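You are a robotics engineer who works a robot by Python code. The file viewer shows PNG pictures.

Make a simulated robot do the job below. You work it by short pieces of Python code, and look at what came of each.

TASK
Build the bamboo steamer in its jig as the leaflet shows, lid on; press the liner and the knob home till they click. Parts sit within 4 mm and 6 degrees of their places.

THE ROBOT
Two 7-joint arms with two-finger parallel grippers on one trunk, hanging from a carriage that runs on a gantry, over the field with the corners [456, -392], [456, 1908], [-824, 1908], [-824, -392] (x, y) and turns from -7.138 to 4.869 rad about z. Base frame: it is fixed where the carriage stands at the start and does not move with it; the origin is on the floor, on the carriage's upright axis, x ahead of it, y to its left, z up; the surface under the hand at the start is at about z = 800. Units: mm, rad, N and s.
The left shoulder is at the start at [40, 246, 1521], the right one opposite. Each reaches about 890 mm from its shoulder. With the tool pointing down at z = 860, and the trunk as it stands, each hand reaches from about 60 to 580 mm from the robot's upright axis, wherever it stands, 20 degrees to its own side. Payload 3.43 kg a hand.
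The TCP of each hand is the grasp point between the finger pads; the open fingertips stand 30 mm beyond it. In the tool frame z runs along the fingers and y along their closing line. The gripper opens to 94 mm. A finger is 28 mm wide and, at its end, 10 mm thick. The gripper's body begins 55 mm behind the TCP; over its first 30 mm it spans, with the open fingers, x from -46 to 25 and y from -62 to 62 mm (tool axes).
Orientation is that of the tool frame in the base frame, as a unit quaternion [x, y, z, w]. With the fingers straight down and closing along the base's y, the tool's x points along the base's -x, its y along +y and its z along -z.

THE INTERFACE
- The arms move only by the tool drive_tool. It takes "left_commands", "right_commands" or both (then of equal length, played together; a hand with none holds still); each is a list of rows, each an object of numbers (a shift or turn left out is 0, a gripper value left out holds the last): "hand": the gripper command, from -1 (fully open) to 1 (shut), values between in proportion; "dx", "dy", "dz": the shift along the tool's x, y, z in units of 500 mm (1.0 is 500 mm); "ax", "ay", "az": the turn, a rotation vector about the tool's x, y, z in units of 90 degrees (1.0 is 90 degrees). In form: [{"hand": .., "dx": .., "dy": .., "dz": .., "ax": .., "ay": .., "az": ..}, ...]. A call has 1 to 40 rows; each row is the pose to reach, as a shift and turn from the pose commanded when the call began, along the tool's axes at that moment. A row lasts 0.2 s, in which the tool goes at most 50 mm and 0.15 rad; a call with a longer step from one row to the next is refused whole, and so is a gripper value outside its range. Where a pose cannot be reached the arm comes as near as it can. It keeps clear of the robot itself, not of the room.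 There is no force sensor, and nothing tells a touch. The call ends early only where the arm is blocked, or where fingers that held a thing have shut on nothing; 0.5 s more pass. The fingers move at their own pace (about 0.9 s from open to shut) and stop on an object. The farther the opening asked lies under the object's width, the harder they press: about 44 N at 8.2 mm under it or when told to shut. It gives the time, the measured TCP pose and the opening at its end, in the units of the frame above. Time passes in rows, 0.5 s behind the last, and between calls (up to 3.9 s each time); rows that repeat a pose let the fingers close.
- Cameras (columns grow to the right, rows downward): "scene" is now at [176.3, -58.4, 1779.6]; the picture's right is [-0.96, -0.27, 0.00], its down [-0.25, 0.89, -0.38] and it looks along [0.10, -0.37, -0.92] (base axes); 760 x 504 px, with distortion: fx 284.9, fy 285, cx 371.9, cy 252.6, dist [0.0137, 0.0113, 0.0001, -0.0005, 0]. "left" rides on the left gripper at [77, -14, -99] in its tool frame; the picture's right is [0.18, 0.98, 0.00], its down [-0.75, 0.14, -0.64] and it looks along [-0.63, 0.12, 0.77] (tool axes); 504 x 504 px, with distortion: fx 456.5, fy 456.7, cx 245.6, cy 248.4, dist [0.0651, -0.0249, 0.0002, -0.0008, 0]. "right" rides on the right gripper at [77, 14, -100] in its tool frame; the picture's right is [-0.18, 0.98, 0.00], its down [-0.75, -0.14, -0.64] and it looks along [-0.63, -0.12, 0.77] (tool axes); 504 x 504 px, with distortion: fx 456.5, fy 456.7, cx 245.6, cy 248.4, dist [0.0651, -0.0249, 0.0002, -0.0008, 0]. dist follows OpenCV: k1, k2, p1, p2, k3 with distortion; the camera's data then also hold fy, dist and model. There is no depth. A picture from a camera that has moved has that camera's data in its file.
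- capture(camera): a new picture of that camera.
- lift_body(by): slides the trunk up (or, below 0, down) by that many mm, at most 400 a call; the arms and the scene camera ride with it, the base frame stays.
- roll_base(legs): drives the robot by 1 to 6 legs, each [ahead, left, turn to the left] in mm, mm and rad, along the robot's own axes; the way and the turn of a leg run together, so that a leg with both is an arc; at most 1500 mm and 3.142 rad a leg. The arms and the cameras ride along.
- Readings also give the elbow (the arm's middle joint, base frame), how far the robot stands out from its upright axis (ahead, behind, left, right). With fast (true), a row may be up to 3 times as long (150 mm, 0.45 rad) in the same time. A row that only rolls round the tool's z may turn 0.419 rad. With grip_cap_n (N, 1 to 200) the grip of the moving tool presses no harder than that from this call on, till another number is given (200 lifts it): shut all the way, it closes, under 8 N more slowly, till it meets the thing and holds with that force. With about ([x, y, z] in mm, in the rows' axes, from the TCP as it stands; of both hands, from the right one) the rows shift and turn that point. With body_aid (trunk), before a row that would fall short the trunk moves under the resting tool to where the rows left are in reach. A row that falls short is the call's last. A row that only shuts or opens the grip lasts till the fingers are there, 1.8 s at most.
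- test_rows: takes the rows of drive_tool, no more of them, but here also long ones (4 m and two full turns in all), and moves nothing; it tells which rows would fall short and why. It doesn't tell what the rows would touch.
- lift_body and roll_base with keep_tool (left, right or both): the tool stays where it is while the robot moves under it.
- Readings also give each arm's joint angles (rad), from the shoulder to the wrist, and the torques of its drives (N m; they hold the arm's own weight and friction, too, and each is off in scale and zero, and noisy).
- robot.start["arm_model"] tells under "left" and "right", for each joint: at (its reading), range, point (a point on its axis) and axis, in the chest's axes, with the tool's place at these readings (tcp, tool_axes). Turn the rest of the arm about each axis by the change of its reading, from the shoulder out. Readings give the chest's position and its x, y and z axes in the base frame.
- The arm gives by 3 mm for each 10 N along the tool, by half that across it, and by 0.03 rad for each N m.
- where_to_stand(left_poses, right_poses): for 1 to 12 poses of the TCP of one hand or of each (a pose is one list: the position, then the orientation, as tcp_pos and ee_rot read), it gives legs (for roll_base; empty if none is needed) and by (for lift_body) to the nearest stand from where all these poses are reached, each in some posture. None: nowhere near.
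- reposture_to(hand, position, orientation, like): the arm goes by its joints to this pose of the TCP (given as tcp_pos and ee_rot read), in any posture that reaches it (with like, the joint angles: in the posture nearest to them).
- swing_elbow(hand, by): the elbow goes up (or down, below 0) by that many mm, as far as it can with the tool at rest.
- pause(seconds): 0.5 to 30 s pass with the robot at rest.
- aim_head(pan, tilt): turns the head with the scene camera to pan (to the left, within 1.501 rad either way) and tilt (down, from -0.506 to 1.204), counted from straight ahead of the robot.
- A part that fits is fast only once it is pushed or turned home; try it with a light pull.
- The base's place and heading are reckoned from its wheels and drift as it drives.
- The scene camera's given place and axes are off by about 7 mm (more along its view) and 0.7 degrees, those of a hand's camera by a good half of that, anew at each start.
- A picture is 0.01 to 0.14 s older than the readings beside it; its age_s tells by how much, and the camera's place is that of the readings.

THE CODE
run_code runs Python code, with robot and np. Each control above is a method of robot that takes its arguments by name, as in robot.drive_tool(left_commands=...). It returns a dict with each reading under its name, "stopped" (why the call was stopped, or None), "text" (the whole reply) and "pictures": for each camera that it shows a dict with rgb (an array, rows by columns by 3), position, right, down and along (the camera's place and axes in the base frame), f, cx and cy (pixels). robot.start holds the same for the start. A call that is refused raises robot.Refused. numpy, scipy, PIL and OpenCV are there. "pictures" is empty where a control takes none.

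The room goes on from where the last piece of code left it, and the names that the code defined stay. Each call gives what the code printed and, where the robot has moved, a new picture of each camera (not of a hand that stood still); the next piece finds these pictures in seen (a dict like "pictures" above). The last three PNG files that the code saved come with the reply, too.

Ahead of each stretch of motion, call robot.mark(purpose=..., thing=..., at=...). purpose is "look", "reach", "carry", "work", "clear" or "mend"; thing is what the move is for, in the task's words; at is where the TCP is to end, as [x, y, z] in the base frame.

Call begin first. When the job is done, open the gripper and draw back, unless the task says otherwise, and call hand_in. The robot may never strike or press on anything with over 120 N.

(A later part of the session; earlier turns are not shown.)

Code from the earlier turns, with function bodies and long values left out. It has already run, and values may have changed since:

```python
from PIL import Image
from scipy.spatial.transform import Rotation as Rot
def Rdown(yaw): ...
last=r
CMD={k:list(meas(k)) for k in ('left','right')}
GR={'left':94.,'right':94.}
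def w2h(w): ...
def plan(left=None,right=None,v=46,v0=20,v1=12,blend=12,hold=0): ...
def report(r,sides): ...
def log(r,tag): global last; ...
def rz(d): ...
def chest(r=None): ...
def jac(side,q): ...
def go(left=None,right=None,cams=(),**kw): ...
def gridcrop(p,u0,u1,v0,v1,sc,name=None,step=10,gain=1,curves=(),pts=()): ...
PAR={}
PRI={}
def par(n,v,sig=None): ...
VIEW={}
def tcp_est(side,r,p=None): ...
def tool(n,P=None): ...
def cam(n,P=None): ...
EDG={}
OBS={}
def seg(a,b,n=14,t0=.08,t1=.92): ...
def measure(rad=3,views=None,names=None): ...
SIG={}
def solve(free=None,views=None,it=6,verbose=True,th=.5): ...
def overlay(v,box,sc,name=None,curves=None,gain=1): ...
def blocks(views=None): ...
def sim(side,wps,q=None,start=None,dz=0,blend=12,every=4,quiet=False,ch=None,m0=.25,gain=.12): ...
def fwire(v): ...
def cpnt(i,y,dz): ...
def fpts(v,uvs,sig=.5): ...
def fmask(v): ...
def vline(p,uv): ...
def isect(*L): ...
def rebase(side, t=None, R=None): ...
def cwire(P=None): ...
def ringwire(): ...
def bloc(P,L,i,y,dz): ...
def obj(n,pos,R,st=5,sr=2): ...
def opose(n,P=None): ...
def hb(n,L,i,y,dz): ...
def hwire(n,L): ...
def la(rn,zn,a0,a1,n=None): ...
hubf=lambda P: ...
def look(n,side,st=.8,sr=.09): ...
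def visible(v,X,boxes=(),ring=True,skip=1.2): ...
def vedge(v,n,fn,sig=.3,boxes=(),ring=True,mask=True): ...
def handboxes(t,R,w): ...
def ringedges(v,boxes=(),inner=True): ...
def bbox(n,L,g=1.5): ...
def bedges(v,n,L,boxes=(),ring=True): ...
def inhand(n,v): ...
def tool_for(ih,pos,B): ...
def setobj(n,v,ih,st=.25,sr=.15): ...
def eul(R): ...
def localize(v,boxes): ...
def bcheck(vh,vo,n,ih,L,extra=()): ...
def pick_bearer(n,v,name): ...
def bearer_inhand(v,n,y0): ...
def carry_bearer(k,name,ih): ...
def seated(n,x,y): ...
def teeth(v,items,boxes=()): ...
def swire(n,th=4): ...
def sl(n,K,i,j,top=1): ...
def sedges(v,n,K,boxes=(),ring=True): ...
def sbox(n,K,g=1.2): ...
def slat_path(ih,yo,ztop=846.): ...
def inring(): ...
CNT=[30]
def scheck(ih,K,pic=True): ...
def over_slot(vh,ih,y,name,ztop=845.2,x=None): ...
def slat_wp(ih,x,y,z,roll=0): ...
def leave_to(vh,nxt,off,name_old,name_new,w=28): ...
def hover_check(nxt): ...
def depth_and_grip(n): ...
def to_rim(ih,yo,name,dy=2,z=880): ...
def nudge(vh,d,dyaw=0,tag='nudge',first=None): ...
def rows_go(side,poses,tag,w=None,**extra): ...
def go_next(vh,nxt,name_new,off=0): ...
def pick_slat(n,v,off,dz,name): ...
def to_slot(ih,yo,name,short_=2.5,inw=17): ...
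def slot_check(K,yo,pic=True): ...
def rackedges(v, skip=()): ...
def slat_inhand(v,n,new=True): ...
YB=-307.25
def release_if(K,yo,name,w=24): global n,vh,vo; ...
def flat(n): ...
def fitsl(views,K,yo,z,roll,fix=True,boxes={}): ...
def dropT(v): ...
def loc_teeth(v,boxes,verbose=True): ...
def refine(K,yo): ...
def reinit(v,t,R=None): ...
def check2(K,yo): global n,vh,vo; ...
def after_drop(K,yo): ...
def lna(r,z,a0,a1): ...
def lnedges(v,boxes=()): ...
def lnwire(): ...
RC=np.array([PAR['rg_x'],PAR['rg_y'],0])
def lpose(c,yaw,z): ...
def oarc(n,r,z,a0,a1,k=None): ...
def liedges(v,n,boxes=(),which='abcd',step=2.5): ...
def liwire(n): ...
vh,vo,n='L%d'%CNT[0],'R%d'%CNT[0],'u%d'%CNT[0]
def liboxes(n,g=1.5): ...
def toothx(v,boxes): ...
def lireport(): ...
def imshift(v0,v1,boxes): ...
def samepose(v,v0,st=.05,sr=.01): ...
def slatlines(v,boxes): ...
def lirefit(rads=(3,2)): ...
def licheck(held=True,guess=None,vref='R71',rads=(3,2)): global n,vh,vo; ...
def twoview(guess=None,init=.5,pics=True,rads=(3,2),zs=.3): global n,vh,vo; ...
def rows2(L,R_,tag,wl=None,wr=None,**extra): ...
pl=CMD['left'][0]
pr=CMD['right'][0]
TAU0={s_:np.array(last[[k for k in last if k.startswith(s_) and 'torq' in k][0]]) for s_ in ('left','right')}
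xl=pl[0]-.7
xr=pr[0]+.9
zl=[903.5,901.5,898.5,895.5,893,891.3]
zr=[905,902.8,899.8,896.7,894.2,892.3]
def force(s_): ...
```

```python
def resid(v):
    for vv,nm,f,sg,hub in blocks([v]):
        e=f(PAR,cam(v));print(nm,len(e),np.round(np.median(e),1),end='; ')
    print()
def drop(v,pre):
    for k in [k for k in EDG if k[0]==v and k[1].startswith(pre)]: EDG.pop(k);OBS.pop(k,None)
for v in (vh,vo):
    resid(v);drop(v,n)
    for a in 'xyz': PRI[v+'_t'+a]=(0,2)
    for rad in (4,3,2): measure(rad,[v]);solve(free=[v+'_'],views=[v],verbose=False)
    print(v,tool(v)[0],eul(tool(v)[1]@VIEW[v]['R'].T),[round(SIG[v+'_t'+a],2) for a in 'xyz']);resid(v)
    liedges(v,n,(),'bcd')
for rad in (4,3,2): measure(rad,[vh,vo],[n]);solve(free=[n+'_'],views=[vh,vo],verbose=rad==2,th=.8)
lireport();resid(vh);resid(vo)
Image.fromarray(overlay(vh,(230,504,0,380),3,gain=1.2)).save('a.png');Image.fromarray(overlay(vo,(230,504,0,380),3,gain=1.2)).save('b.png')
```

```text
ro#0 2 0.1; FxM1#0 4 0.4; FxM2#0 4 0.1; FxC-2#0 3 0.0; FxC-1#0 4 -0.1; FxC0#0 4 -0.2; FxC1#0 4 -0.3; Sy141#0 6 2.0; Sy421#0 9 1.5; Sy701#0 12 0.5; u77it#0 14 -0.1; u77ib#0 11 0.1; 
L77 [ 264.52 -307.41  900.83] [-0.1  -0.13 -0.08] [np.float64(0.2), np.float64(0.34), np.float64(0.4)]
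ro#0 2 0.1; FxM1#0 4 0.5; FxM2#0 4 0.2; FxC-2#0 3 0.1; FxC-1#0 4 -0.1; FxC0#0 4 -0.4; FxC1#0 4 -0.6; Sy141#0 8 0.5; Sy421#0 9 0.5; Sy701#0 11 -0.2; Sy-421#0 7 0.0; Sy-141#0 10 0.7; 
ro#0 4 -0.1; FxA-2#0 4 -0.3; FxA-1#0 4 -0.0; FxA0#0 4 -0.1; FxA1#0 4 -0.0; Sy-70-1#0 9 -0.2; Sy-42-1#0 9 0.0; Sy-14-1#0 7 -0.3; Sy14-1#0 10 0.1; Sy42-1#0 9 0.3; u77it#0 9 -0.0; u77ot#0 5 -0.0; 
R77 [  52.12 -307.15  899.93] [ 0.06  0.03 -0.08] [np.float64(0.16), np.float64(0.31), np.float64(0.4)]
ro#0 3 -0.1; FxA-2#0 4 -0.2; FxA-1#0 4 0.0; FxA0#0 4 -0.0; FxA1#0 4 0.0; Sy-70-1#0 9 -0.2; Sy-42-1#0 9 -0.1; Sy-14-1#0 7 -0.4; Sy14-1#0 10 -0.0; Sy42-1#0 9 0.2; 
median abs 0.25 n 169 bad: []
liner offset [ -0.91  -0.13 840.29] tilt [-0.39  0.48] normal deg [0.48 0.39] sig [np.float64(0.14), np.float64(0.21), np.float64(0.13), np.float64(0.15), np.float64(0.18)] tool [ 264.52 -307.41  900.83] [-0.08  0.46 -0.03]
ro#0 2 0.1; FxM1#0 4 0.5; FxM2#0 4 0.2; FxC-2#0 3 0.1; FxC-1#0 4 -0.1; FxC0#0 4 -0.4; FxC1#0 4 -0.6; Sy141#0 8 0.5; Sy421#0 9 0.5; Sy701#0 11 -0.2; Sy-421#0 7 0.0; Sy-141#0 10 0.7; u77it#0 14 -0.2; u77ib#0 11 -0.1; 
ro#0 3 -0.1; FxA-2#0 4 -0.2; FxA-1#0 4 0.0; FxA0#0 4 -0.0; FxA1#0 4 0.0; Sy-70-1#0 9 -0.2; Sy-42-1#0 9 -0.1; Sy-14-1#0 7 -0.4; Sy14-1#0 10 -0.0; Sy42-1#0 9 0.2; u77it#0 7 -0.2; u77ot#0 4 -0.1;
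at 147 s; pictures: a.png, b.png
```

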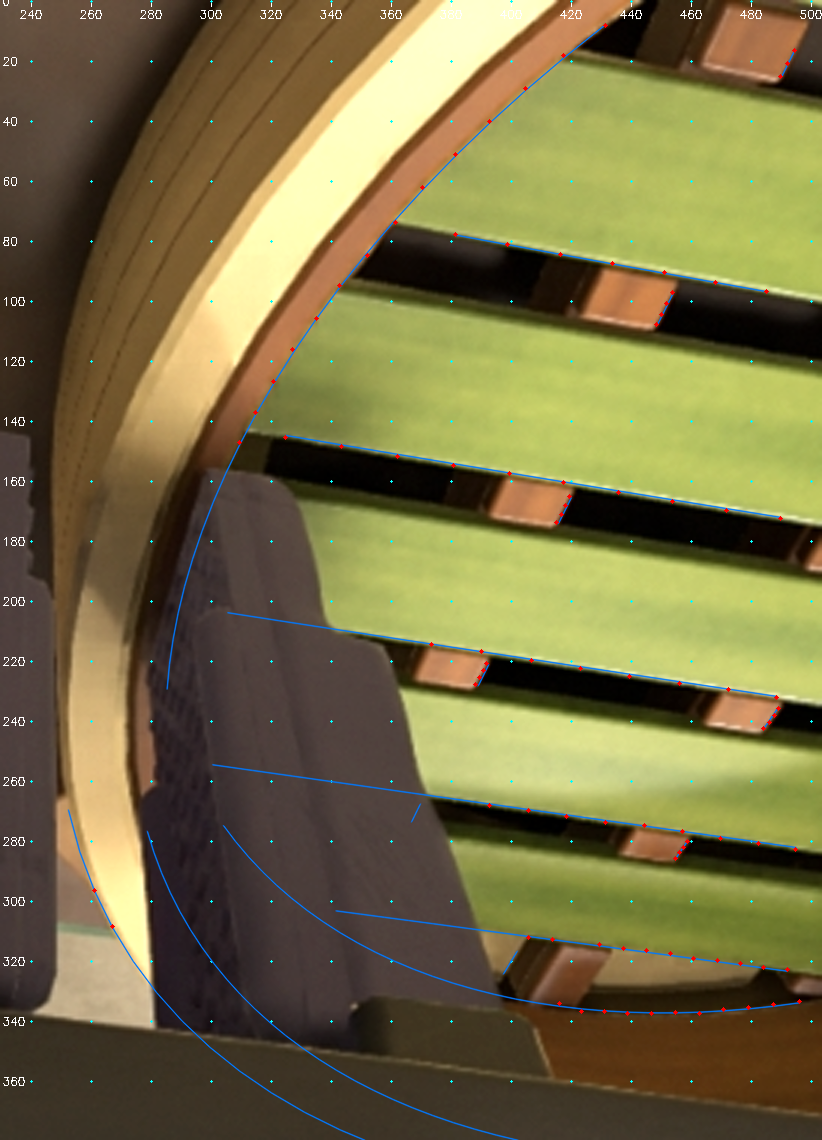

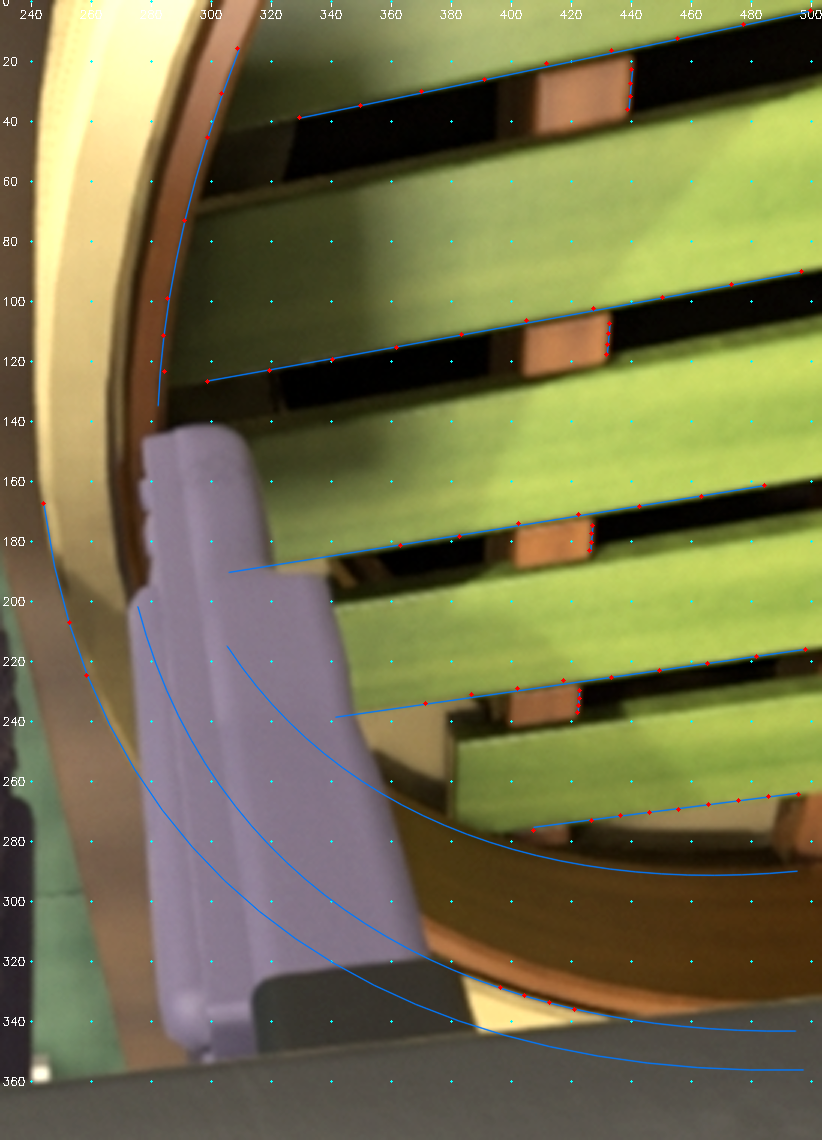

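```python
def lifit(vs,m,z0):
    for a in 'xyz': PAR.pop(m+'_t'+a,0);PAR.pop(m+'_r'+a,0)
    obj(m,[RC[0],RC[1],z0],np.eye(3),.4,.5);PRI[m+'_tz']=(z0,3)
    for v in vs: drop(v,'u');drop(v,'ri#');solve(free=[v+'_'],views=[v],verbose=False);liedges(v,m,(),'bd')
    for rad in (3,2,2): measure(rad,vs,[m]);solve(free=[m+'_'],views=vs,verbose=False)
    t,R=opose(m);print(vs,(t-RC).round(2),np.degrees(R[:2,2]).round(2),[tool(v)[0].round(1) for v in vs])
    for v in vs:
        for vv,nm,f,sg,hub in blocks([v]):
            if nm.startswith(m): e=f(PAR,cam(v));print(v,nm,len(e),np.round(np.median(e),1),end='; ')
    print()
lifit(['L76','R76'],'u76',841.3);lifit(['L77','R77'],'u77',839.6)
Image.fromarray(np.hstack([overlay(vh,(330,504,230,380),4,gain=1.4),overlay(vo,(330,504,230,380),4,gain=1.4)])).save('a.png')
```

```text
['L76', 'R76'] [ -0.15   0.31 841.17] [-0.12 -0.07] [array([ 265.5, -307.6,  905.9]), array([  50.2, -306.2,  908.9])]
L76 u76it#0 14 -0.1; L76 u76ib#0 11 -0.0; R76 u76it#0 9 -0.0; R76 u76ib#0 13 -0.0; 
['L77', 'R77'] [ -0.31   0.22 839.91] [-0.2   0.03] [array([ 264.5, -307.4,  900.8]), array([  52.1, -307.1,  899.9])]
L77 u77it#0 14 -0.1; L77 u77ib#0 11 -0.0; R77 u77it#0 8 -0.0; R77 u77ib#0 13 -0.0;
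at 147 s; pictures: a.png
```

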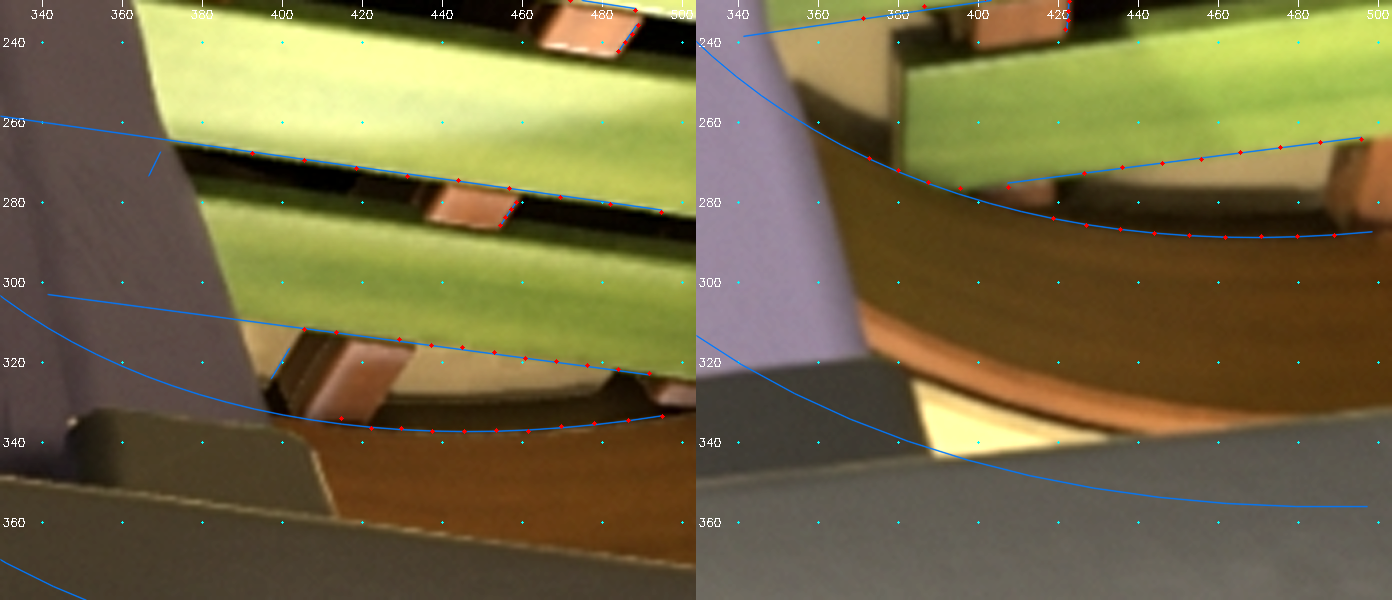

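```python
xl=CMD['left'][0][0];xr=CMD['right'][0][0];xl2=RC[0]+91.3+9;xr2=RC[0]-91.3-9
print(xl,xl2,xr,xr2)
robot.mark(purpose='work',thing='the liner (light pull check)',at=[xl2,RC[1],888])
L=[(xl,896),(xl,901.5),(xl-2,904),(xl2,903),(xl2,896),(xl2,888)];Rr=[(xr,897),(xr,902),(xr+2,904.5),(xr2,903.5),(xr2,896.5),(xr2,888.5)]
r=rows2([([x,RC[1],z],Rdown(-180)) for x,z in L],[([x,RC[1],z],Rdown(0)) for x,z in Rr],'into liner')
```

```text
264.7494578266892 258.34834465215937 51.11122934021473 57.74834465215936
left tcp [ 260.  -306.1  886.6] err [ 1.7  0.8 -1.4] rot err deg [-0.24  0.24  0.16] w 18.2 
   q [0.367, 0.688, -1.119, 1.541, -0.963, -0.789, -1.171] tau [9.05, 5.38, 4.9, 4.0, -0.43, -0.17, 0.05] elbow [486.4, -148.8, 1264.8]
right tcp [  57.3 -308.2  887.9] err [-0.4 -1.3 -0.6] rot err deg [-0.32  0.    0.  ] w 17.9 
   q [0.773, 0.098, -1.696, 1.192, -1.026, -0.653, 2.506] tau [14.07, -4.8, 4.94, 4.75, -0.05, -0.38, 0.27] elbow [-204.0, -251.3, 1275.2]
t 148.3 chest [52.4, 16.4, 1522.3] stopped None
LOG 84 into liner []
at 148 s; pictures: scene, right, left
```

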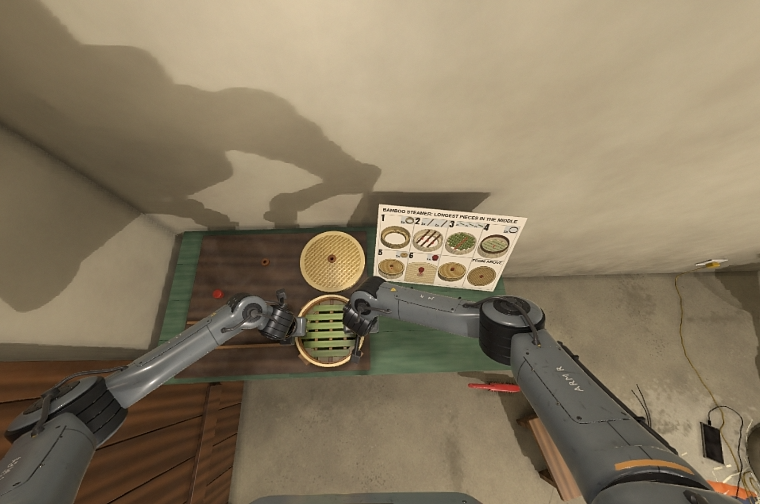

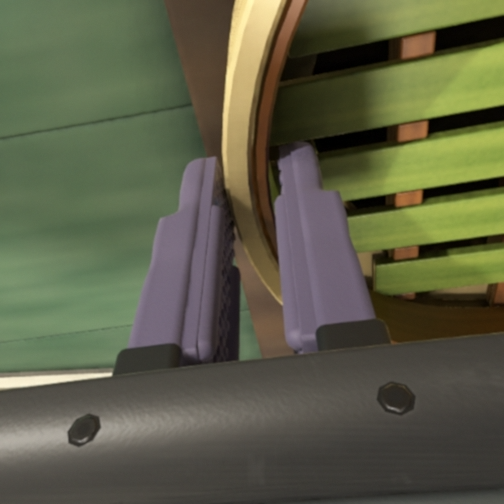

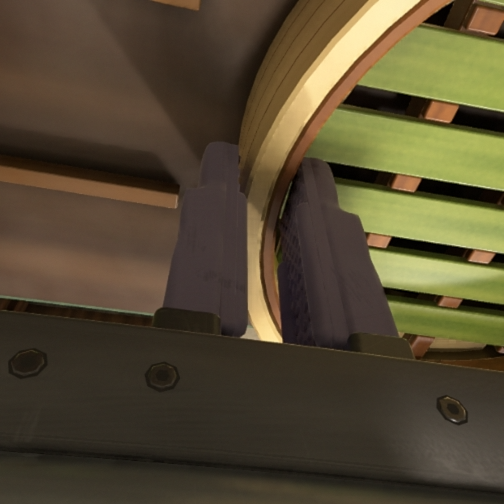

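```python
def view2(z0,init=.4):
    global vh,vo,n
    CNT[0]+=1;vh,vo,n='L%d'%CNT[0],'R%d'%CNT[0],'u%d'%CNT[0];obj(n,[RC[0],RC[1],z0],np.eye(3),.5,.5)
    for v,s_ in ((vh,'left'),(vo,'right')):
        look(v,s_,2,.15);reinit(v,CMD[s_][0]*init+tcp_est(s_,last)[0]*(1-init))
        for it in range(2):
            ringedges(v,liboxes(n,0)+inring());drop(v,'ri#');toothx(v,liboxes(n));slatlines(v,liboxes(n))
            for rad in ((5,4) if it==0 else (3,2)): measure(rad,[v]);solve(free=[v+'_'],views=[v],verbose=False)
        resid(v)
    lifit([vh,vo],n,z0)
    for v,s_,Rn in ((vh,'left',Rdown(-180)),(vo,'right',Rdown(0))):
        t,R=tool(v);w=VIEW[v]['w'];e=[t+R@[0,k*w/2,25] for k in (-1,1)];e=min(e,key=lambda q:np.hypot(*(q-RC)[:2]))
        print(s_,'tool',t,eul(R@Rn.T),'pad r %.2f y %.2f'%(np.hypot(*(e-RC)[:2]),e[1]-RC[1]),'vs cmd',(t-CMD[s_][0]).round(2),'vs reading',(t-tcp_est(s_,last)[0]).round(2),'F',force(s_).round(1))
    Image.fromarray(np.hstack([overlay(vh,(180,504,0,380),2.5,gain=1.2),overlay(vo,(180,504,0,380),2.5,gain=1.2)])).save('a.png')
view2(840.3)
```

```text
L78 tcp by picture [ 260.63 -304.95  885.13] last [ 260.66 -306.41  886.52]
FxM1#0 4 0.2; FxM2#0 4 0.2; FxC-1#0 4 0.1; FxC0#0 4 -0.1; FxC1#0 4 -0.3; Sy-421#0 7 0.2; Sy-141#0 8 0.3; Sy141#0 7 -0.1; Sy421#0 8 -0.3; Sy701#0 10 -1.0; 
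R78 tcp by picture [  59.87 -307.15  888.31] last [  58.04 -308.54  888.54]
ro#0 4 -0.0; FxA-2#0 4 -0.1; FxA-1#0 4 0.1; FxA0#0 4 -0.0; FxA1#0 4 0.1; Sy-70-1#0 7 -1.6; Sy-42-1#0 8 -1.2; Sy-14-1#0 7 -1.0; Sy14-1#0 8 -0.0; Sy42-1#0 7 1.1; 
['L78', 'R78'] [ -0.13  -0.04 840.26] [-0.44  0.32] [array([ 258.5, -305.8,  885.3]), array([  57.2, -306.1,  889.9])]
L78 u78it#0 12 0.0; L78 u78ib#0 6 0.1; R78 u78it#0 9 0.0; R78 u78ib#0 10 0.0; 
left tool [ 258.53 -305.85  885.27] [-0.2   0.12  0.24] pad r 91.33 y 0.94 vs cmd [ 0.18  1.06 -2.73] vs reading [-2.14  0.56 -1.25] F [-0.3  0.4  0.6]
right tool [  57.21 -306.09  889.89] [-0.17 -0.16 -0.06] pad r 91.82 y 0.74 vs cmd [-0.54  0.82  1.39] vs reading [-0.83  2.45  1.36] F [-0.6 -0.   0.7]
at 148 s; pictures: a.png
```

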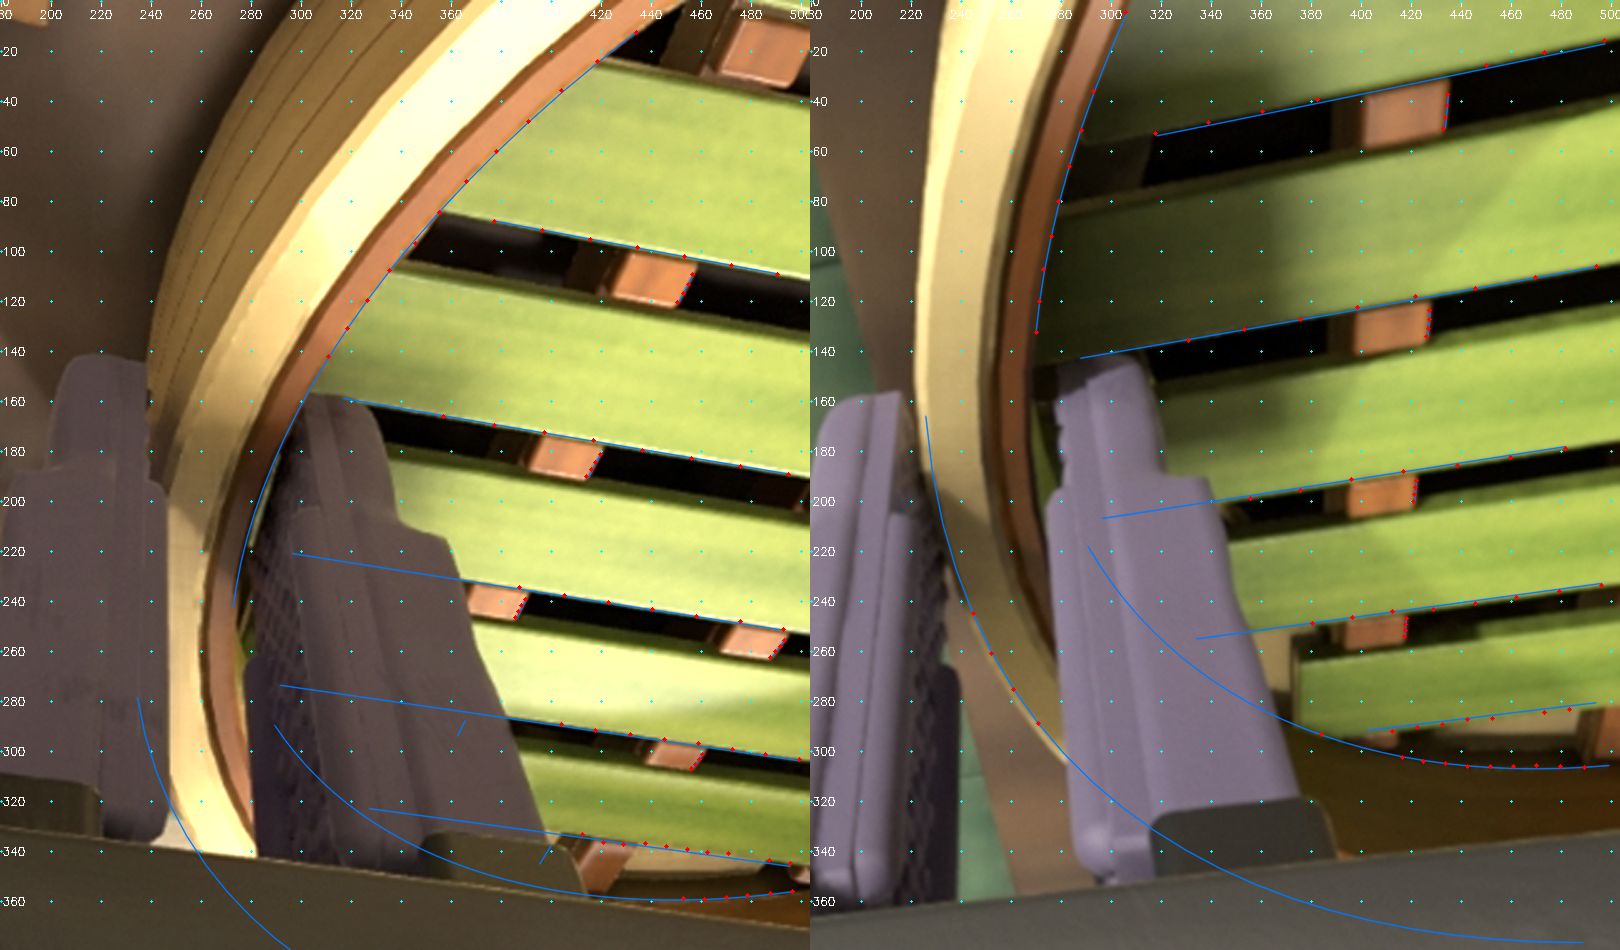

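```python
for yo in (-70,-42,-14,14,42,70): par('sy%d'%yo,YB+yo,.3)
par('sy_w',9.87,.2);par('sy_rt',100.9,.6)
def slatlines(v,boxes):
    c=cam(v)['position']
    for yo,L in ((-70,50),(-42,75),(-14,88),(14,88),(42,75),(70,50)):
        for s_ in (-1,1):
            if (c[1]-(YB+yo))*s_<10: vedge(v,'Sy%d%d'%(yo,s_),lambda P,yo=yo,s_=s_,L=L:seg(np.array([158-L,P['sy%d'%yo]+s_*P['sy_w'],838.7]),np.array([158+L,P['sy%d'%yo]+s_*P['sy_w'],838.7]),40,0,1),.7,boxes)
def joint(ids):
    vs=[s_+str(i) for i in ids for s_ in 'LR']
    for v in vs: drop(v,'ro#');slatlines(v,liboxes('u'+v[1:]))
    for rad in (3,2,2): measure(rad,vs);solve(free=[v+'_' for v in vs]+['u%d_'%i for i in ids]+['sy'],views=vs,verbose=rad==2,th=.6)
    for i in ids: t,R=opose('u%d'%i);print(i,(t-RC).round(2),np.degrees(R[:2,2]).round(2),round(SIG['u%d_tz'%i],2),tool('L%d'%i)[0],tool('R%d'%i)[0])
joint([76,77,78]);print({k:round(PAR[k],2) for k in PAR if k.startswith('sy')})
Image.fromarray(np.vstack([np.hstack([gridcrop(cam(v),360,504,y,y+80,4,step=500,gain=1.6) for v,y in (('R76',225),('R77',235),('R78',253))]),np.hstack([gridcrop(cam(v),360,504,y,y+80,4,step=500,gain=1.6) for v,y in (('L76',280),('L77',286),('L78',307))])])).save('a.png')
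```

```text
median abs 0.21 n 680 bad: []
median abs 0.21 n 680 bad: []
76 [  0.01   0.22 841.17] [-0.38 -0.03] 0.25 [ 265.13 -307.53  905.28] [  50.22 -306.1   908.83]
77 [ -0.28   0.12 839.9 ] [-0.4   0.04] 0.26 [ 264.   -307.23  899.73] [  52.14 -306.94  899.96]
78 [  0.24   0.11 840.29] [-0.55  0.05] 0.25 [ 258.98 -306.16  885.81] [  57.55 -306.55  888.65]
{'sy-70': np.float64(-377.4), 'sy-42': np.float64(-349.22), 'sy-14': np.float64(-321.15), 'sy14': np.float64(-293.16), 'sy42': np.float64(-265.06), 'sy70': np.float64(-237.48), 'sy_w': np.float64(9.86), 'sy_rt': np.float64(100.9)}
at 148 s; pictures: a.png
```

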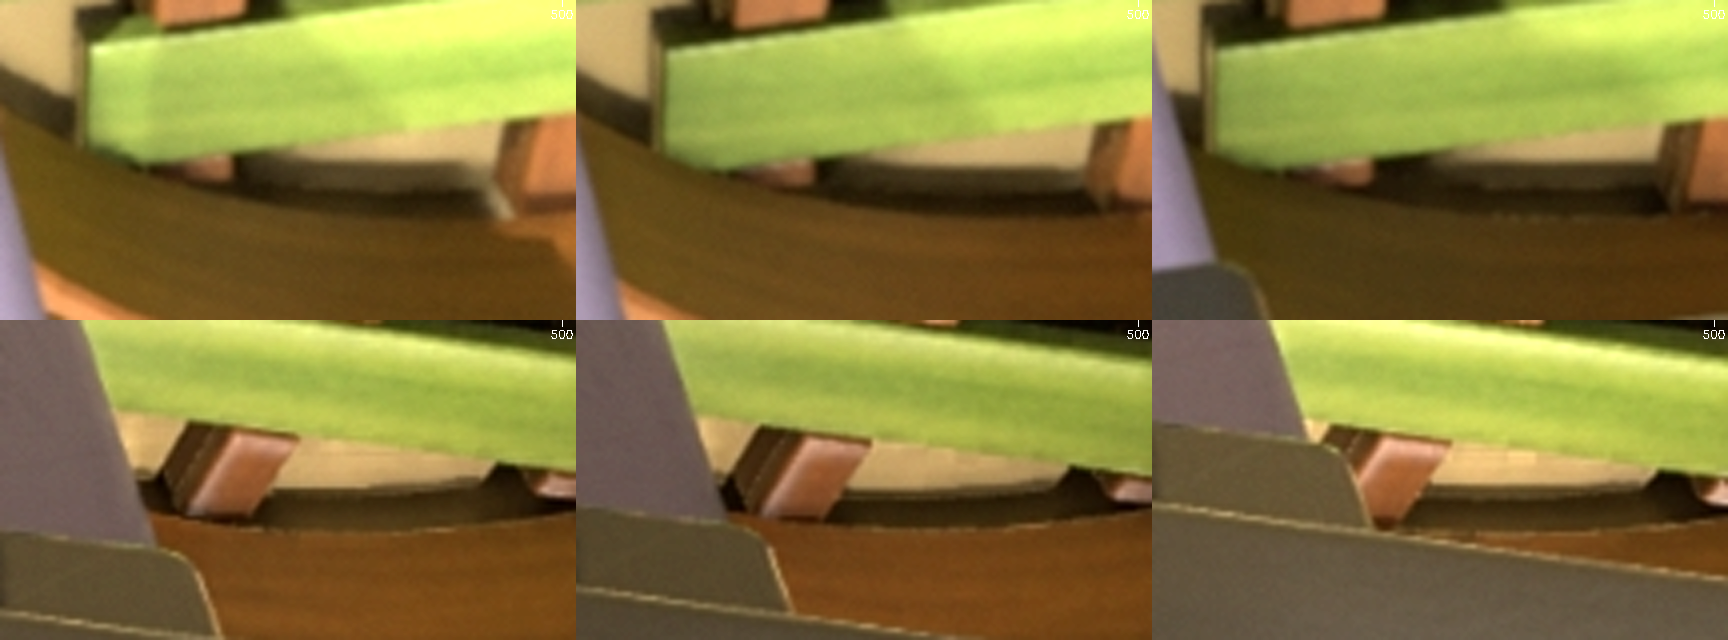

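```python
rebase('left',*tool(vh));rebase('right',*tool(vo));pl,Rl=CMD['left'];pr,Rr_=CMD['right']
tq=lambda s_:np.array(last[[k for k in last if k.startswith(s_) and 'torq' in k][0]])
TAU0={s_:tq(s_) for s_ in ('left','right')}
S=[(2.2,0),(3.8,0),(3.8,1.8),(3.8,3.6)]
r=rows2([(pl+[a,0,b],Rl) for a,b in S],[(pr+[-a,0,b],Rr_) for a,b in S],'pull liner')
print(force('left'),force('right'))
```

```text
left tcp [ 262.5 -307.   890.5] err [-0.3 -0.8  1.1] rot err deg [-0.12  0.16  0.14] w 18.1 
   q [0.367, 0.7, -1.112, 1.56, -0.981, -0.787, -1.157] tau [10.02, 7.16, 5.21, 3.09, -0.67, -0.49, 0.02] elbow [489.8, -144.9, 1269.9]
right tcp [  54.6 -307.2  890.5] err [ 0.8 -0.7 -1.8] rot err deg [-0.21 -0.04  0.05] w 18.7 
   q [0.775, 0.112, -1.691, 1.216, -1.035, -0.658, 2.515] tau [14.23, -2.97, 4.71, 3.94, -0.67, -0.7, 0.28] elbow [-205.7, -250.4, 1273.8]
t 149.3 chest [52.5, 16.4, 1522.2] stopped None
LOG 85 pull liner []
[ 2.41 -0.    1.38] [-3.19  0.16  1.5 ]
at 149 s; pictures: scene, right, left
```

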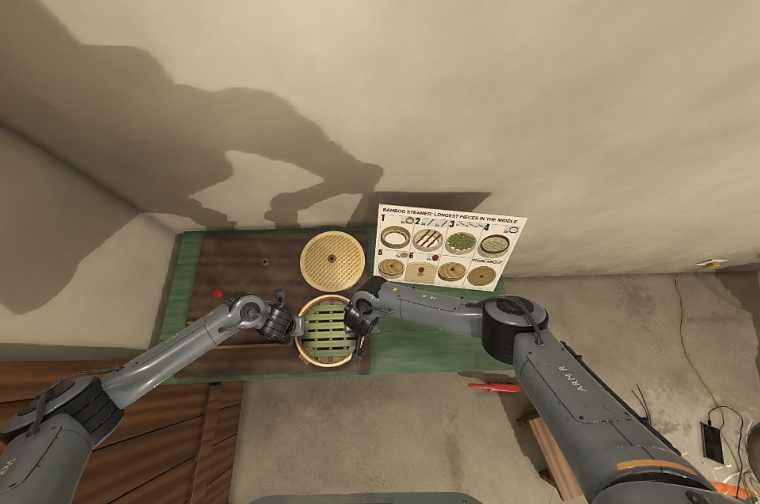

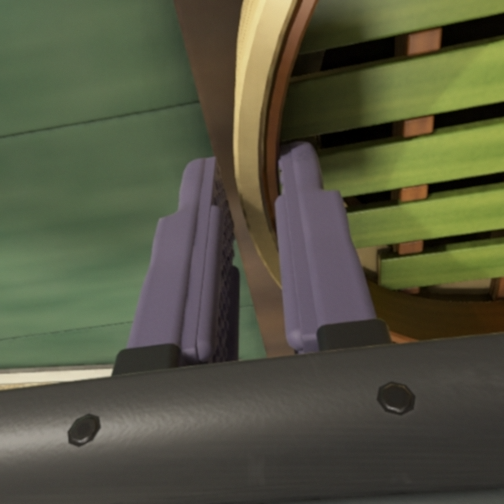

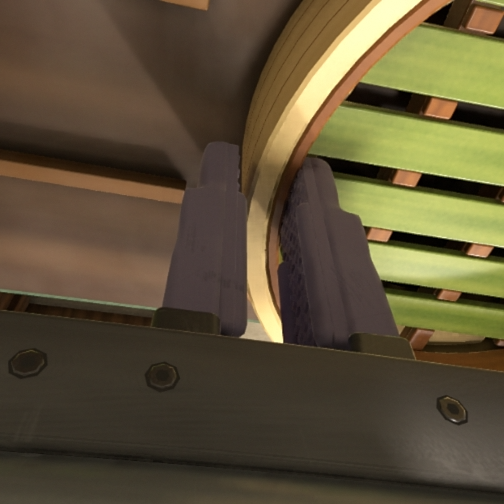

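```python
view2(840.5,init=0);joint([77,78,CNT[0]])
print('slats',imshift('L78',vh,[(400,490,60,200)]),imshift('R78',vo,[(370,480,30,200)]),'board',imshift('L78',vh,[(120,195,160,230)]),imshift('R78',vo,[(100,205,40,140)]))
```

```text
L79 tcp by picture [ 262.13 -306.76  890.88] last [ 263.16 -306.5   890.96]
ro#0 3 0.1; FxM1#0 4 0.4; FxM2#0 4 0.2; FxC-2#0 3 0.1; FxC-1#0 4 -0.2; FxC0#0 4 -0.4; FxC1#0 4 -0.6; Sy-421#0 12 -0.3; Sy-141#0 15 0.5; Sy141#0 13 0.5; Sy421#0 14 0.2; Sy701#0 18 0.1; 
R79 tcp by picture [  57.15 -305.91  891.46] last [  55.41 -307.54  891.46]
ro#0 6 -0.0; FxA-2#0 4 -0.1; FxA-1#0 4 -0.0; FxA0#0 4 -0.1; FxA1#0 4 -0.0; Sy-70-1#0 17 -0.1; Sy-42-1#0 12 0.1; Sy-14-1#0 12 -0.3; Sy14-1#0 14 0.0; Sy42-1#0 14 0.0; 
['L79', 'R79'] [ -0.41   0.17 839.87] [-0.2  -0.06] [array([ 261.7, -307.1,  892.4]), array([  54.9, -306.1,  891.7])]
L79 u79it#0 13 -0.1; L79 u79ib#0 10 -0.1; R79 u79it#0 8 -0.0; R79 u79ib#0 11 -0.0; 
left tool [ 261.66 -307.11  892.4 ] [-0.42  0.1   0.2 ] pad r 94.52 y -0.41 vs cmd [-1.12 -0.95  2.99] vs reading [-1.5  -0.6   1.43] F [ 2.4 -0.   1.4]
right tool [  54.85 -306.13  891.73] [-0.29 -0.21 -0.12] pad r 93.76 y 0.64 vs cmd [ 1.1   0.42 -0.52] vs reading [-0.56  1.41  0.27] F [-3.2  0.2  1.5]
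median abs 0.2 n 662 bad: []
median abs 0.2 n 660 bad: []
77 [ -0.28   0.11 839.9 ] [-0.39  0.04] 0.27 [ 264.01 -307.27  899.75] [  52.14 -306.96  899.95]
78 [  0.24   0.09 840.29] [-0.54  0.05] 0.25 [ 258.98 -306.19  885.83] [  57.56 -306.57  888.65]
79 [ -0.27   0.1  839.95] [-0.42 -0.01] 0.25 [ 261.12 -306.87  891.23] [  54.88 -306.15  891.65]
slats [[-0.23999999463558197, -4.150000095367432, 0.9800000190734863]] [[5.590000152587891, -4.699999809265137, 0.9900000095367432]] board [[5.269999980926514, -4.869999885559082, 0.9900000095367432]] [[7.440000057220459, -3.049999952316284, 1.0]]
at 149 s; pictures: a.png
```

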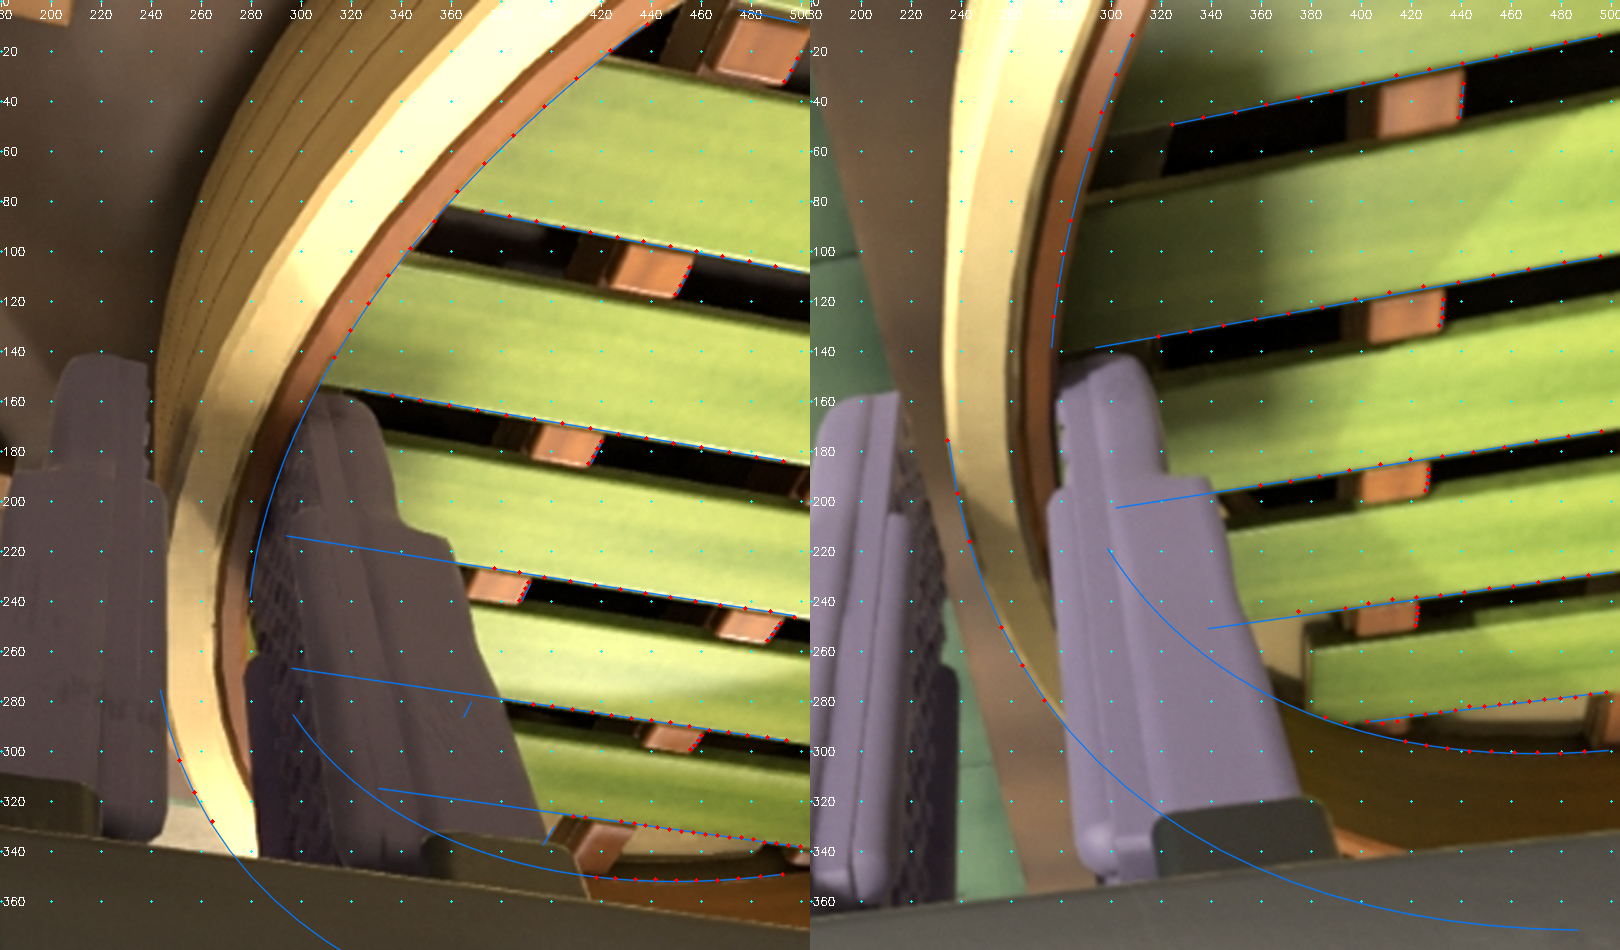

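```python
c0,Rb=chest();print(c0,{k:last[k] for k in last if 'base' in k or 'stand' in k or 'reach' in k})
AL=-25.;WO=60.;RL=113.
def side_pose(C,al,zb,gap,tilt=2.5,tipz=4.5):
    # both hands on the lid's skirt: C lid centre, zb its lower edge, gap >0 off the skirt
    out={}
    for s_,a in (('left',al),('right',al+180)):
        u=rz(a)@[1.,0,0];R=Rot.from_rotvec(np.cross([0,0,1.],u)*np.radians(tilt)).as_matrix()@Rdown(a-90)
        contact=np.array([C[0],C[1],zb+tipz])+u*(np.sqrt(RL**2-(WO/2)**2)+gap)
        out[s_]=(contact-R@[-14,0,30],R)
    return out
sp=side_pose([220,-541],AL,809.6,5);print(sp['left'][0],sp['left'][1][:,2],sp['right'][0],sp['right'][1][:,2])
for D in ([75,-115,0],[85,-125,0]):
    D=np.array(D,float);ch=(c0+D,Rb);print('---',D)
    ql=sim('left',[([258,-307,935],)],quiet=True);qr=sim('right',[([58,-307,935],)],quiet=True)
    ql=sim('left',[(sp['left'][0]+[0,0,45],sp['left'][1]),sp['left']],q=ql,start=(np.array([258,-307,935])+D,Rdown(-180)),ch=ch,quiet=True)
    qr=sim('right',[([157,-544,900],Rdown(50)),([157,-544,880],),([220,-541,880],)],q=qr,start=(np.array([58,-307,935])+D,Rdown(0)),ch=ch,quiet=True)
    qr=sim('right',[([220,-541,892],),(sp['right'][0]+[0,0,40],sp['right'][1]),sp['right']],q=qr,start=([220,-541,880],Rdown(50)),ch=ch,quiet=True)
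    P=[side_pose([220,-541],AL,885,0),side_pose(RC,AL,885,0),side_pose(RC,AL,850,0)]
    ql=sim('left',[p['left'] for p in P],q=ql,start=sp['left'],ch=ch,quiet=True);qr=sim('right',[p['right'] for p in P],q=qr,start=sp['right'],ch=ch,quiet=True)
    ql=sim('left',[(P[-1]['left'][0]+[30,-10,30],),([540,-437,910],Rdown(-100)),([540,-437,870],),([540,-437,930],),([158,-307,965],),([158,-307,930],)],q=ql,start=P[-1]['left'],ch=ch,quiet=True)
```

```text
[  52.5   16.4 1522.2] {'stands out': [429.0, 94.0, 525.0, 325.0]}
[ 337.13 -595.62  843.46] [-0.04  0.02 -1.  ] [ 102.87 -486.38  843.46] [ 0.04 -0.02 -1.  ]
--- [  75. -115.    0.]
  worst margin 0.30 j5 err 0.0 smin 0.097 [ 0.39  0.72 -1.06  1.69 -1.17 -0.82 -0.99] elbow [ 499. -151. 1276.]
  worst margin 0.28 j5 err 0.0 smin 0.122 [ 0.81  0.14 -1.63  1.35 -1.18 -0.69  2.64] elbow [-218. -262. 1287.]
  worst margin 0.29 j5 err 0.0 smin 0.050 [ 0.64  0.23 -0.84  0.54 -0.85 -0.64 -0.71] elbow [ 424. -362. 1266.]
  worst margin -0.68 j3 err 0.2 smin 0.004 [ 0.85 -0.58 -3.24  0.23 -0.38  0.7   2.51] elbow [  59. -331. 1311.]
  worst margin -0.18 j3 err 0.1 smin 0.012 [ 0.97 -0.04 -2.2   0.93 -0.72 -0.17  1.49] elbow [ -88. -402. 1317.]
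  worst margin 0.24 j5 err 0.1 smin 0.050 [ 0.1   0.55 -0.9   1.63 -0.95 -1.   -0.16] elbow [ 529. -197. 1224.]
  worst margin 0.24 j3 err 0.0 smin 0.088 [ 0.93  0.24 -2.32  1.74 -0.68 -0.76  1.79] elbow [-183. -387. 1306.]
  worst margin -0.08 j5 err 0.1 smin 0.050 [ 0.4   0.35 -1.36  1.68 -1.28 -1.08  0.88] elbow [ 456. -282. 1222.]
--- [  85. -125.    0.]
  worst margin 0.30 j5 err 0.0 smin 0.097 [ 0.39  0.72 -1.06  1.69 -1.17 -0.82 -0.99] elbow [ 499. -151. 1276.]
  worst margin 0.28 j5 err 0.0 smin 0.122 [ 0.81  0.14 -1.63  1.35 -1.18 -0.69  2.64] elbow [-218. -262. 1287.]
  worst margin 0.29 j5 err 0.0 smin 0.060 [ 0.6   0.25 -0.85  0.63 -0.86 -0.67 -0.66] elbow [ 440. -363. 1259.]
  worst margin -0.32 j3 err 14.9 smin 0.007 [ 0.96 -0.54 -2.89  0.4  -0.59  0.49  2.25] elbow [  66. -363. 1332.]
  worst margin -0.08 j3 err 0.1 smin 0.024 [ 1.04 -0.05 -2.35  1.02 -0.65 -0.13  1.63] elbow [ -78. -422. 1331.]
  worst margin 0.24 j5 err 0.0 smin 0.060 [ 0.09  0.54 -0.92  1.64 -0.93 -1.02 -0.15] elbow [ 536. -204. 1222.]
  worst margin 0.20 j3 err 0.0 smin 0.085 [ 0.94  0.25 -2.36  1.77 -0.64 -0.78  1.79] elbow [-178. -397. 1307.]
  worst margin -0.10 j5 err 0.1 smin 0.046 [ 0.4   0.32 -1.38  1.67 -1.29 -1.1   0.9 ] elbow [ 457. -290. 1219.]
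at 149 s; pictures: none, as the robot has not moved
```

```python
rebase('left',np.array([262.3,-306.6,890.3]),tool(vh)[1]);rebase('right',np.array([54.,-306.4,892.]),tool(vo)[1]);pl,Rl=CMD['left'];pr,Rr_=CMD['right']
D=np.array([85,-125,0.]);ch=(c0+D,Rb)
WL=[(pl+[-3.3,0,1],),(pl+[-3.3,0,20],),(pl+[-14,-8,36],Rdown(-172)),([185,-360,935],Rdown(-115))]
WR=[(pr+[3.3,0,1],),(pr+[3.3,0,20],None,18),(pr+[-8,0,35],Rdown(8),22),([-40,-300,935],Rdown(65),60)]
ql=sim('left',WL,quiet=True,blend=2);qr=sim('right',WR,quiet=True,blend=2)
rows,_=plan(left=WL,right=WR,blend=2,v0=4,v1=15)
for s_ in ('left','right'): print(np.array([np.r_[CMD[s_][0]+CMD[s_][1]@[q['dx']*500,q['dy']*500,q['dz']*500],q['az']*90] for q in rows[s_+'_commands']]).round(1))
ql=sim('left',[([165,-540,900],),([157,-544,880],),([220,-541,880],),([222,-541,892],),(sp['left'][0]+[0,0,40],sp['left'][1]),sp['left']],q=ql,start=(np.array([185,-360,935])+D,Rdown(-115)),ch=ch,every=3)
qr=sim('right',[(sp['right'][0]+[0,0,40],sp['right'][1]),sp['right']],q=qr,start=(np.array([-40,-300,935])+D,Rdown(65)),ch=ch,quiet=True)
```

```text
worst margin 0.16 j5 err 0.0 smin 0.094 [ 0.39  0.42 -0.87  1.45 -1.31 -0.98  0.07] elbow [ 412. -173. 1236.]
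  worst margin 0.33 j5 err 0.0 smin 0.122 [ 1.02  0.36 -1.95  1.6  -0.99 -0.53  1.6 ] elbow [-293. -289. 1342.]
[[ 259.6 -306.6  892.2    0. ]
 [ 259.  -306.6  898.8    0. ]
 [ 258.6 -306.9  910.5   -0.2]
 [ 253.3 -310.8  918.8   -4.1]
 [ 244.5 -317.3  926.8  -11.2]
 [ 235.9 -323.5  928.   -19. ]
 [ 227.3 -329.7  929.2  -26.7]
 [ 218.7 -335.8  930.4  -34.5]
 [ 210.1 -342.   931.6  -42.2]
 [ 201.5 -348.2  932.7  -50. ]
 [ 192.9 -354.4  933.9  -57.7]
 [ 187.8 -358.   934.6  -62.3]
 [ 185.  -360.   935.   -64.8]]
[[  56.7 -306.4  893.9    0. ]
 [  57.3 -306.4  900.6    0. ]
 [  56.9 -306.4  912.2   -0.2]
 [  51.5 -306.4  919.7   -4.2]
 [  41.2 -306.   927.4  -11.3]
 [  29.5 -305.2  928.5  -19.1]
 [  17.7 -304.3  929.6  -26.9]
 [   6.  -303.4  930.7  -34.6]
 [  -5.8 -302.5  931.8  -42.4]
 [ -17.5 -301.7  932.9  -50.2]
 [ -29.3 -300.8  934.   -58. ]
 [ -36.2 -300.3  934.6  -62.6]
 [ -40.  -300.   935.   -65.1]]
[ 270. -485.  935.] [ 0.39  0.42 -0.87  1.45 -1.31 -0.98  0.07] margin 0.16 j5 elbow [ 497. -298. 1236.]
[ 219. -512.  918.] [ 0.48  0.28 -0.93  1.24 -1.19 -0.98 -0.02] margin 0.27 j5 elbow [ 448. -325. 1235.]
[ 170. -538.  899.] [ 0.56  0.12 -0.99  0.98 -1.04 -0.95 -0.15] margin 0.43 j5 elbow [ 394. -350. 1244.]
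[ 192. -542.  880.] [ 0.56  0.15 -1.02  0.94 -0.97 -0.89 -0.22] margin 0.49 j5 elbow [ 403. -350. 1245.]
[ 240. -550.  890.] [ 0.55  0.26 -0.98  1.03 -1.04 -0.86 -0.2 ] margin 0.42 j5 elbow [ 441. -346. 1247.]
[ 294. -575.  887.] [ 0.59  0.33 -0.95  0.96 -1.04 -0.75 -0.31] margin 0.43 j5 elbow [ 463. -354. 1259.]
[ 336. -595.  870.] [ 0.63  0.33 -0.96  0.78 -0.98 -0.64 -0.46] margin 0.49 j5 elbow [ 464. -366. 1268.]
[ 337. -596.  843.] [ 0.65  0.26 -0.98  0.61 -0.88 -0.57 -0.56] margin 0.57 j4 elbow [ 440. -372. 1267.]
  worst margin 0.19 j5 err 0.0 smin 0.057 [ 0.65  0.26 -0.98  0.61 -0.88 -0.57 -0.56] elbow [ 440. -372. 1267.]
  worst margin 0.46 j2 err 0.0 smin 0.095 [ 0.89  0.06 -1.99  0.98 -0.78 -0.32  1.33] elbow [-107. -399. 1298.]
at 149 s; pictures: none, as the robot has not moved
```

```python
WL[-1]=([190,-358,931],Rdown(-115))
robot.mark(purpose='clear',thing='the liner',at=[190,-358,931])
go(left=WL,right=WR,blend=2,v0=4,v1=20,tag='out of ring')
cA,RA=chest();EA={s_:tcp_est(s_,last) for s_ in ('left','right')}
robot.mark(purpose='reach',thing='the lid',at=[157,-544,881])
r=robot.roll_base(legs=[[float(D@RA[:,0]),float(D@RA[:,1]),0.]]);print(r['text'][:1500])
for s_ in CMD: CMD[s_][0]=CMD[s_][0]+D
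report(r,['left','right']);log(r,'roll to lid')
```

```text
left tcp [ 190.9 -358.4  929.7] err [ 0.9 -0.4 -1.3] rot err deg [ 0.06 -0.25 -0.18] w 18.4 
   q [0.34, 0.412, -0.787, 1.445, -1.302, -1.026, 0.0] tau [11.47, 1.64, 3.95, 5.05, -0.44, -0.07, -0.11] elbow [406.2, -160.3, 1226.9]
right tcp [ -39.5 -301.1  935.2] err [ 0.5 -1.1  0.2] rot err deg [ 0.16  0.2  -0.07] w 60.8 
   q [1.025, 0.354, -1.946, 1.593, -1.004, -0.518, 1.599] tau [14.87, -1.44, 5.69, 4.22, -0.06, -0.3, 0.29] elbow [-293.6, -289.6, 1341.5]
t 152.7 chest [51.1, 16.6, 1520.4] stopped None
LOG 86 out of ring []
t: 154.3
left_tcp_pos: [270.8, -482.4, 929.6]
left_ee_rot: [0.976, -0.22, 0.002, -0.001]
left_width: 18.4
left_joint angles: [0.339, 0.412, -0.787, 1.447, -1.304, -1.028, 0.002]
left_joint torques: [11.51, 1.54, 4.13, 4.82, -0.42, -0.08, -0.06]
left_elbow: [489.4, -286.4, 1224.8]
right_tcp_pos: [42.6, -427.2, 934.8]
right_ee_rot: [0.22, 0.976, 0.001, -0.001]
right_width: 60.8
right_joint angles: [1.025, 0.354, -1.946, 1.593, -1.004, -0.518, 1.599]
right_joint torques: [14.75, -1.47, 5.82, 3.4, -0.09, -0.18, 0.22]
right_elbow: [-209.0, -412.5, 1340.9]
trunk travel left (down, up): [-674.0, 107.0]
robot x, y, heading: [136.9, -106.8, -1.6]
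stands out: [454.0, 94.0, 445.0, 413.0]
chest position: [134.9, -108.8, 1520.0]
chest axes: [[-0.0283, -0.9996, 0.0001], [0.9996, -0.0283, 0.0001], [-0.0001, 0.0001, 1.0]]
head pan, tilt: [-0.002, 1.201]
left tcp [ 270.8 -482.4  929.6] err [-4.2  0.6 -1.4] rot err deg [ 0.06 -0.25 -0.41] w 18.4 
   q [0.339, 0.412, -0.787, 1.447, -1.304, -1.028, 0.002] tau [11.51, 1.54, 4.13, 4.82, -0.42, -0.08, -0.06] elbow [489.4, -286.4, 1224.8]
right tcp [  42.6 -427.2  934.8] err [-2.4 -2.2 -0.2] rot err deg [ 0.14  0.09 -0.41] w 60.8 
   q [1.025, 0.354, -1.946, 1.593, -1.004, -0.518, 1.599] tau [14.75, -1.47, 5.82, 3.4, -0.09, -0.18, 0.22] elbow [-209.0, -412.5, 1340.9]
t 154.3 chest [134.9, -108.8, 1520.0] stopped None
LOG 87 roll to lid []
at 154 s; pictures: scene, right, left
```

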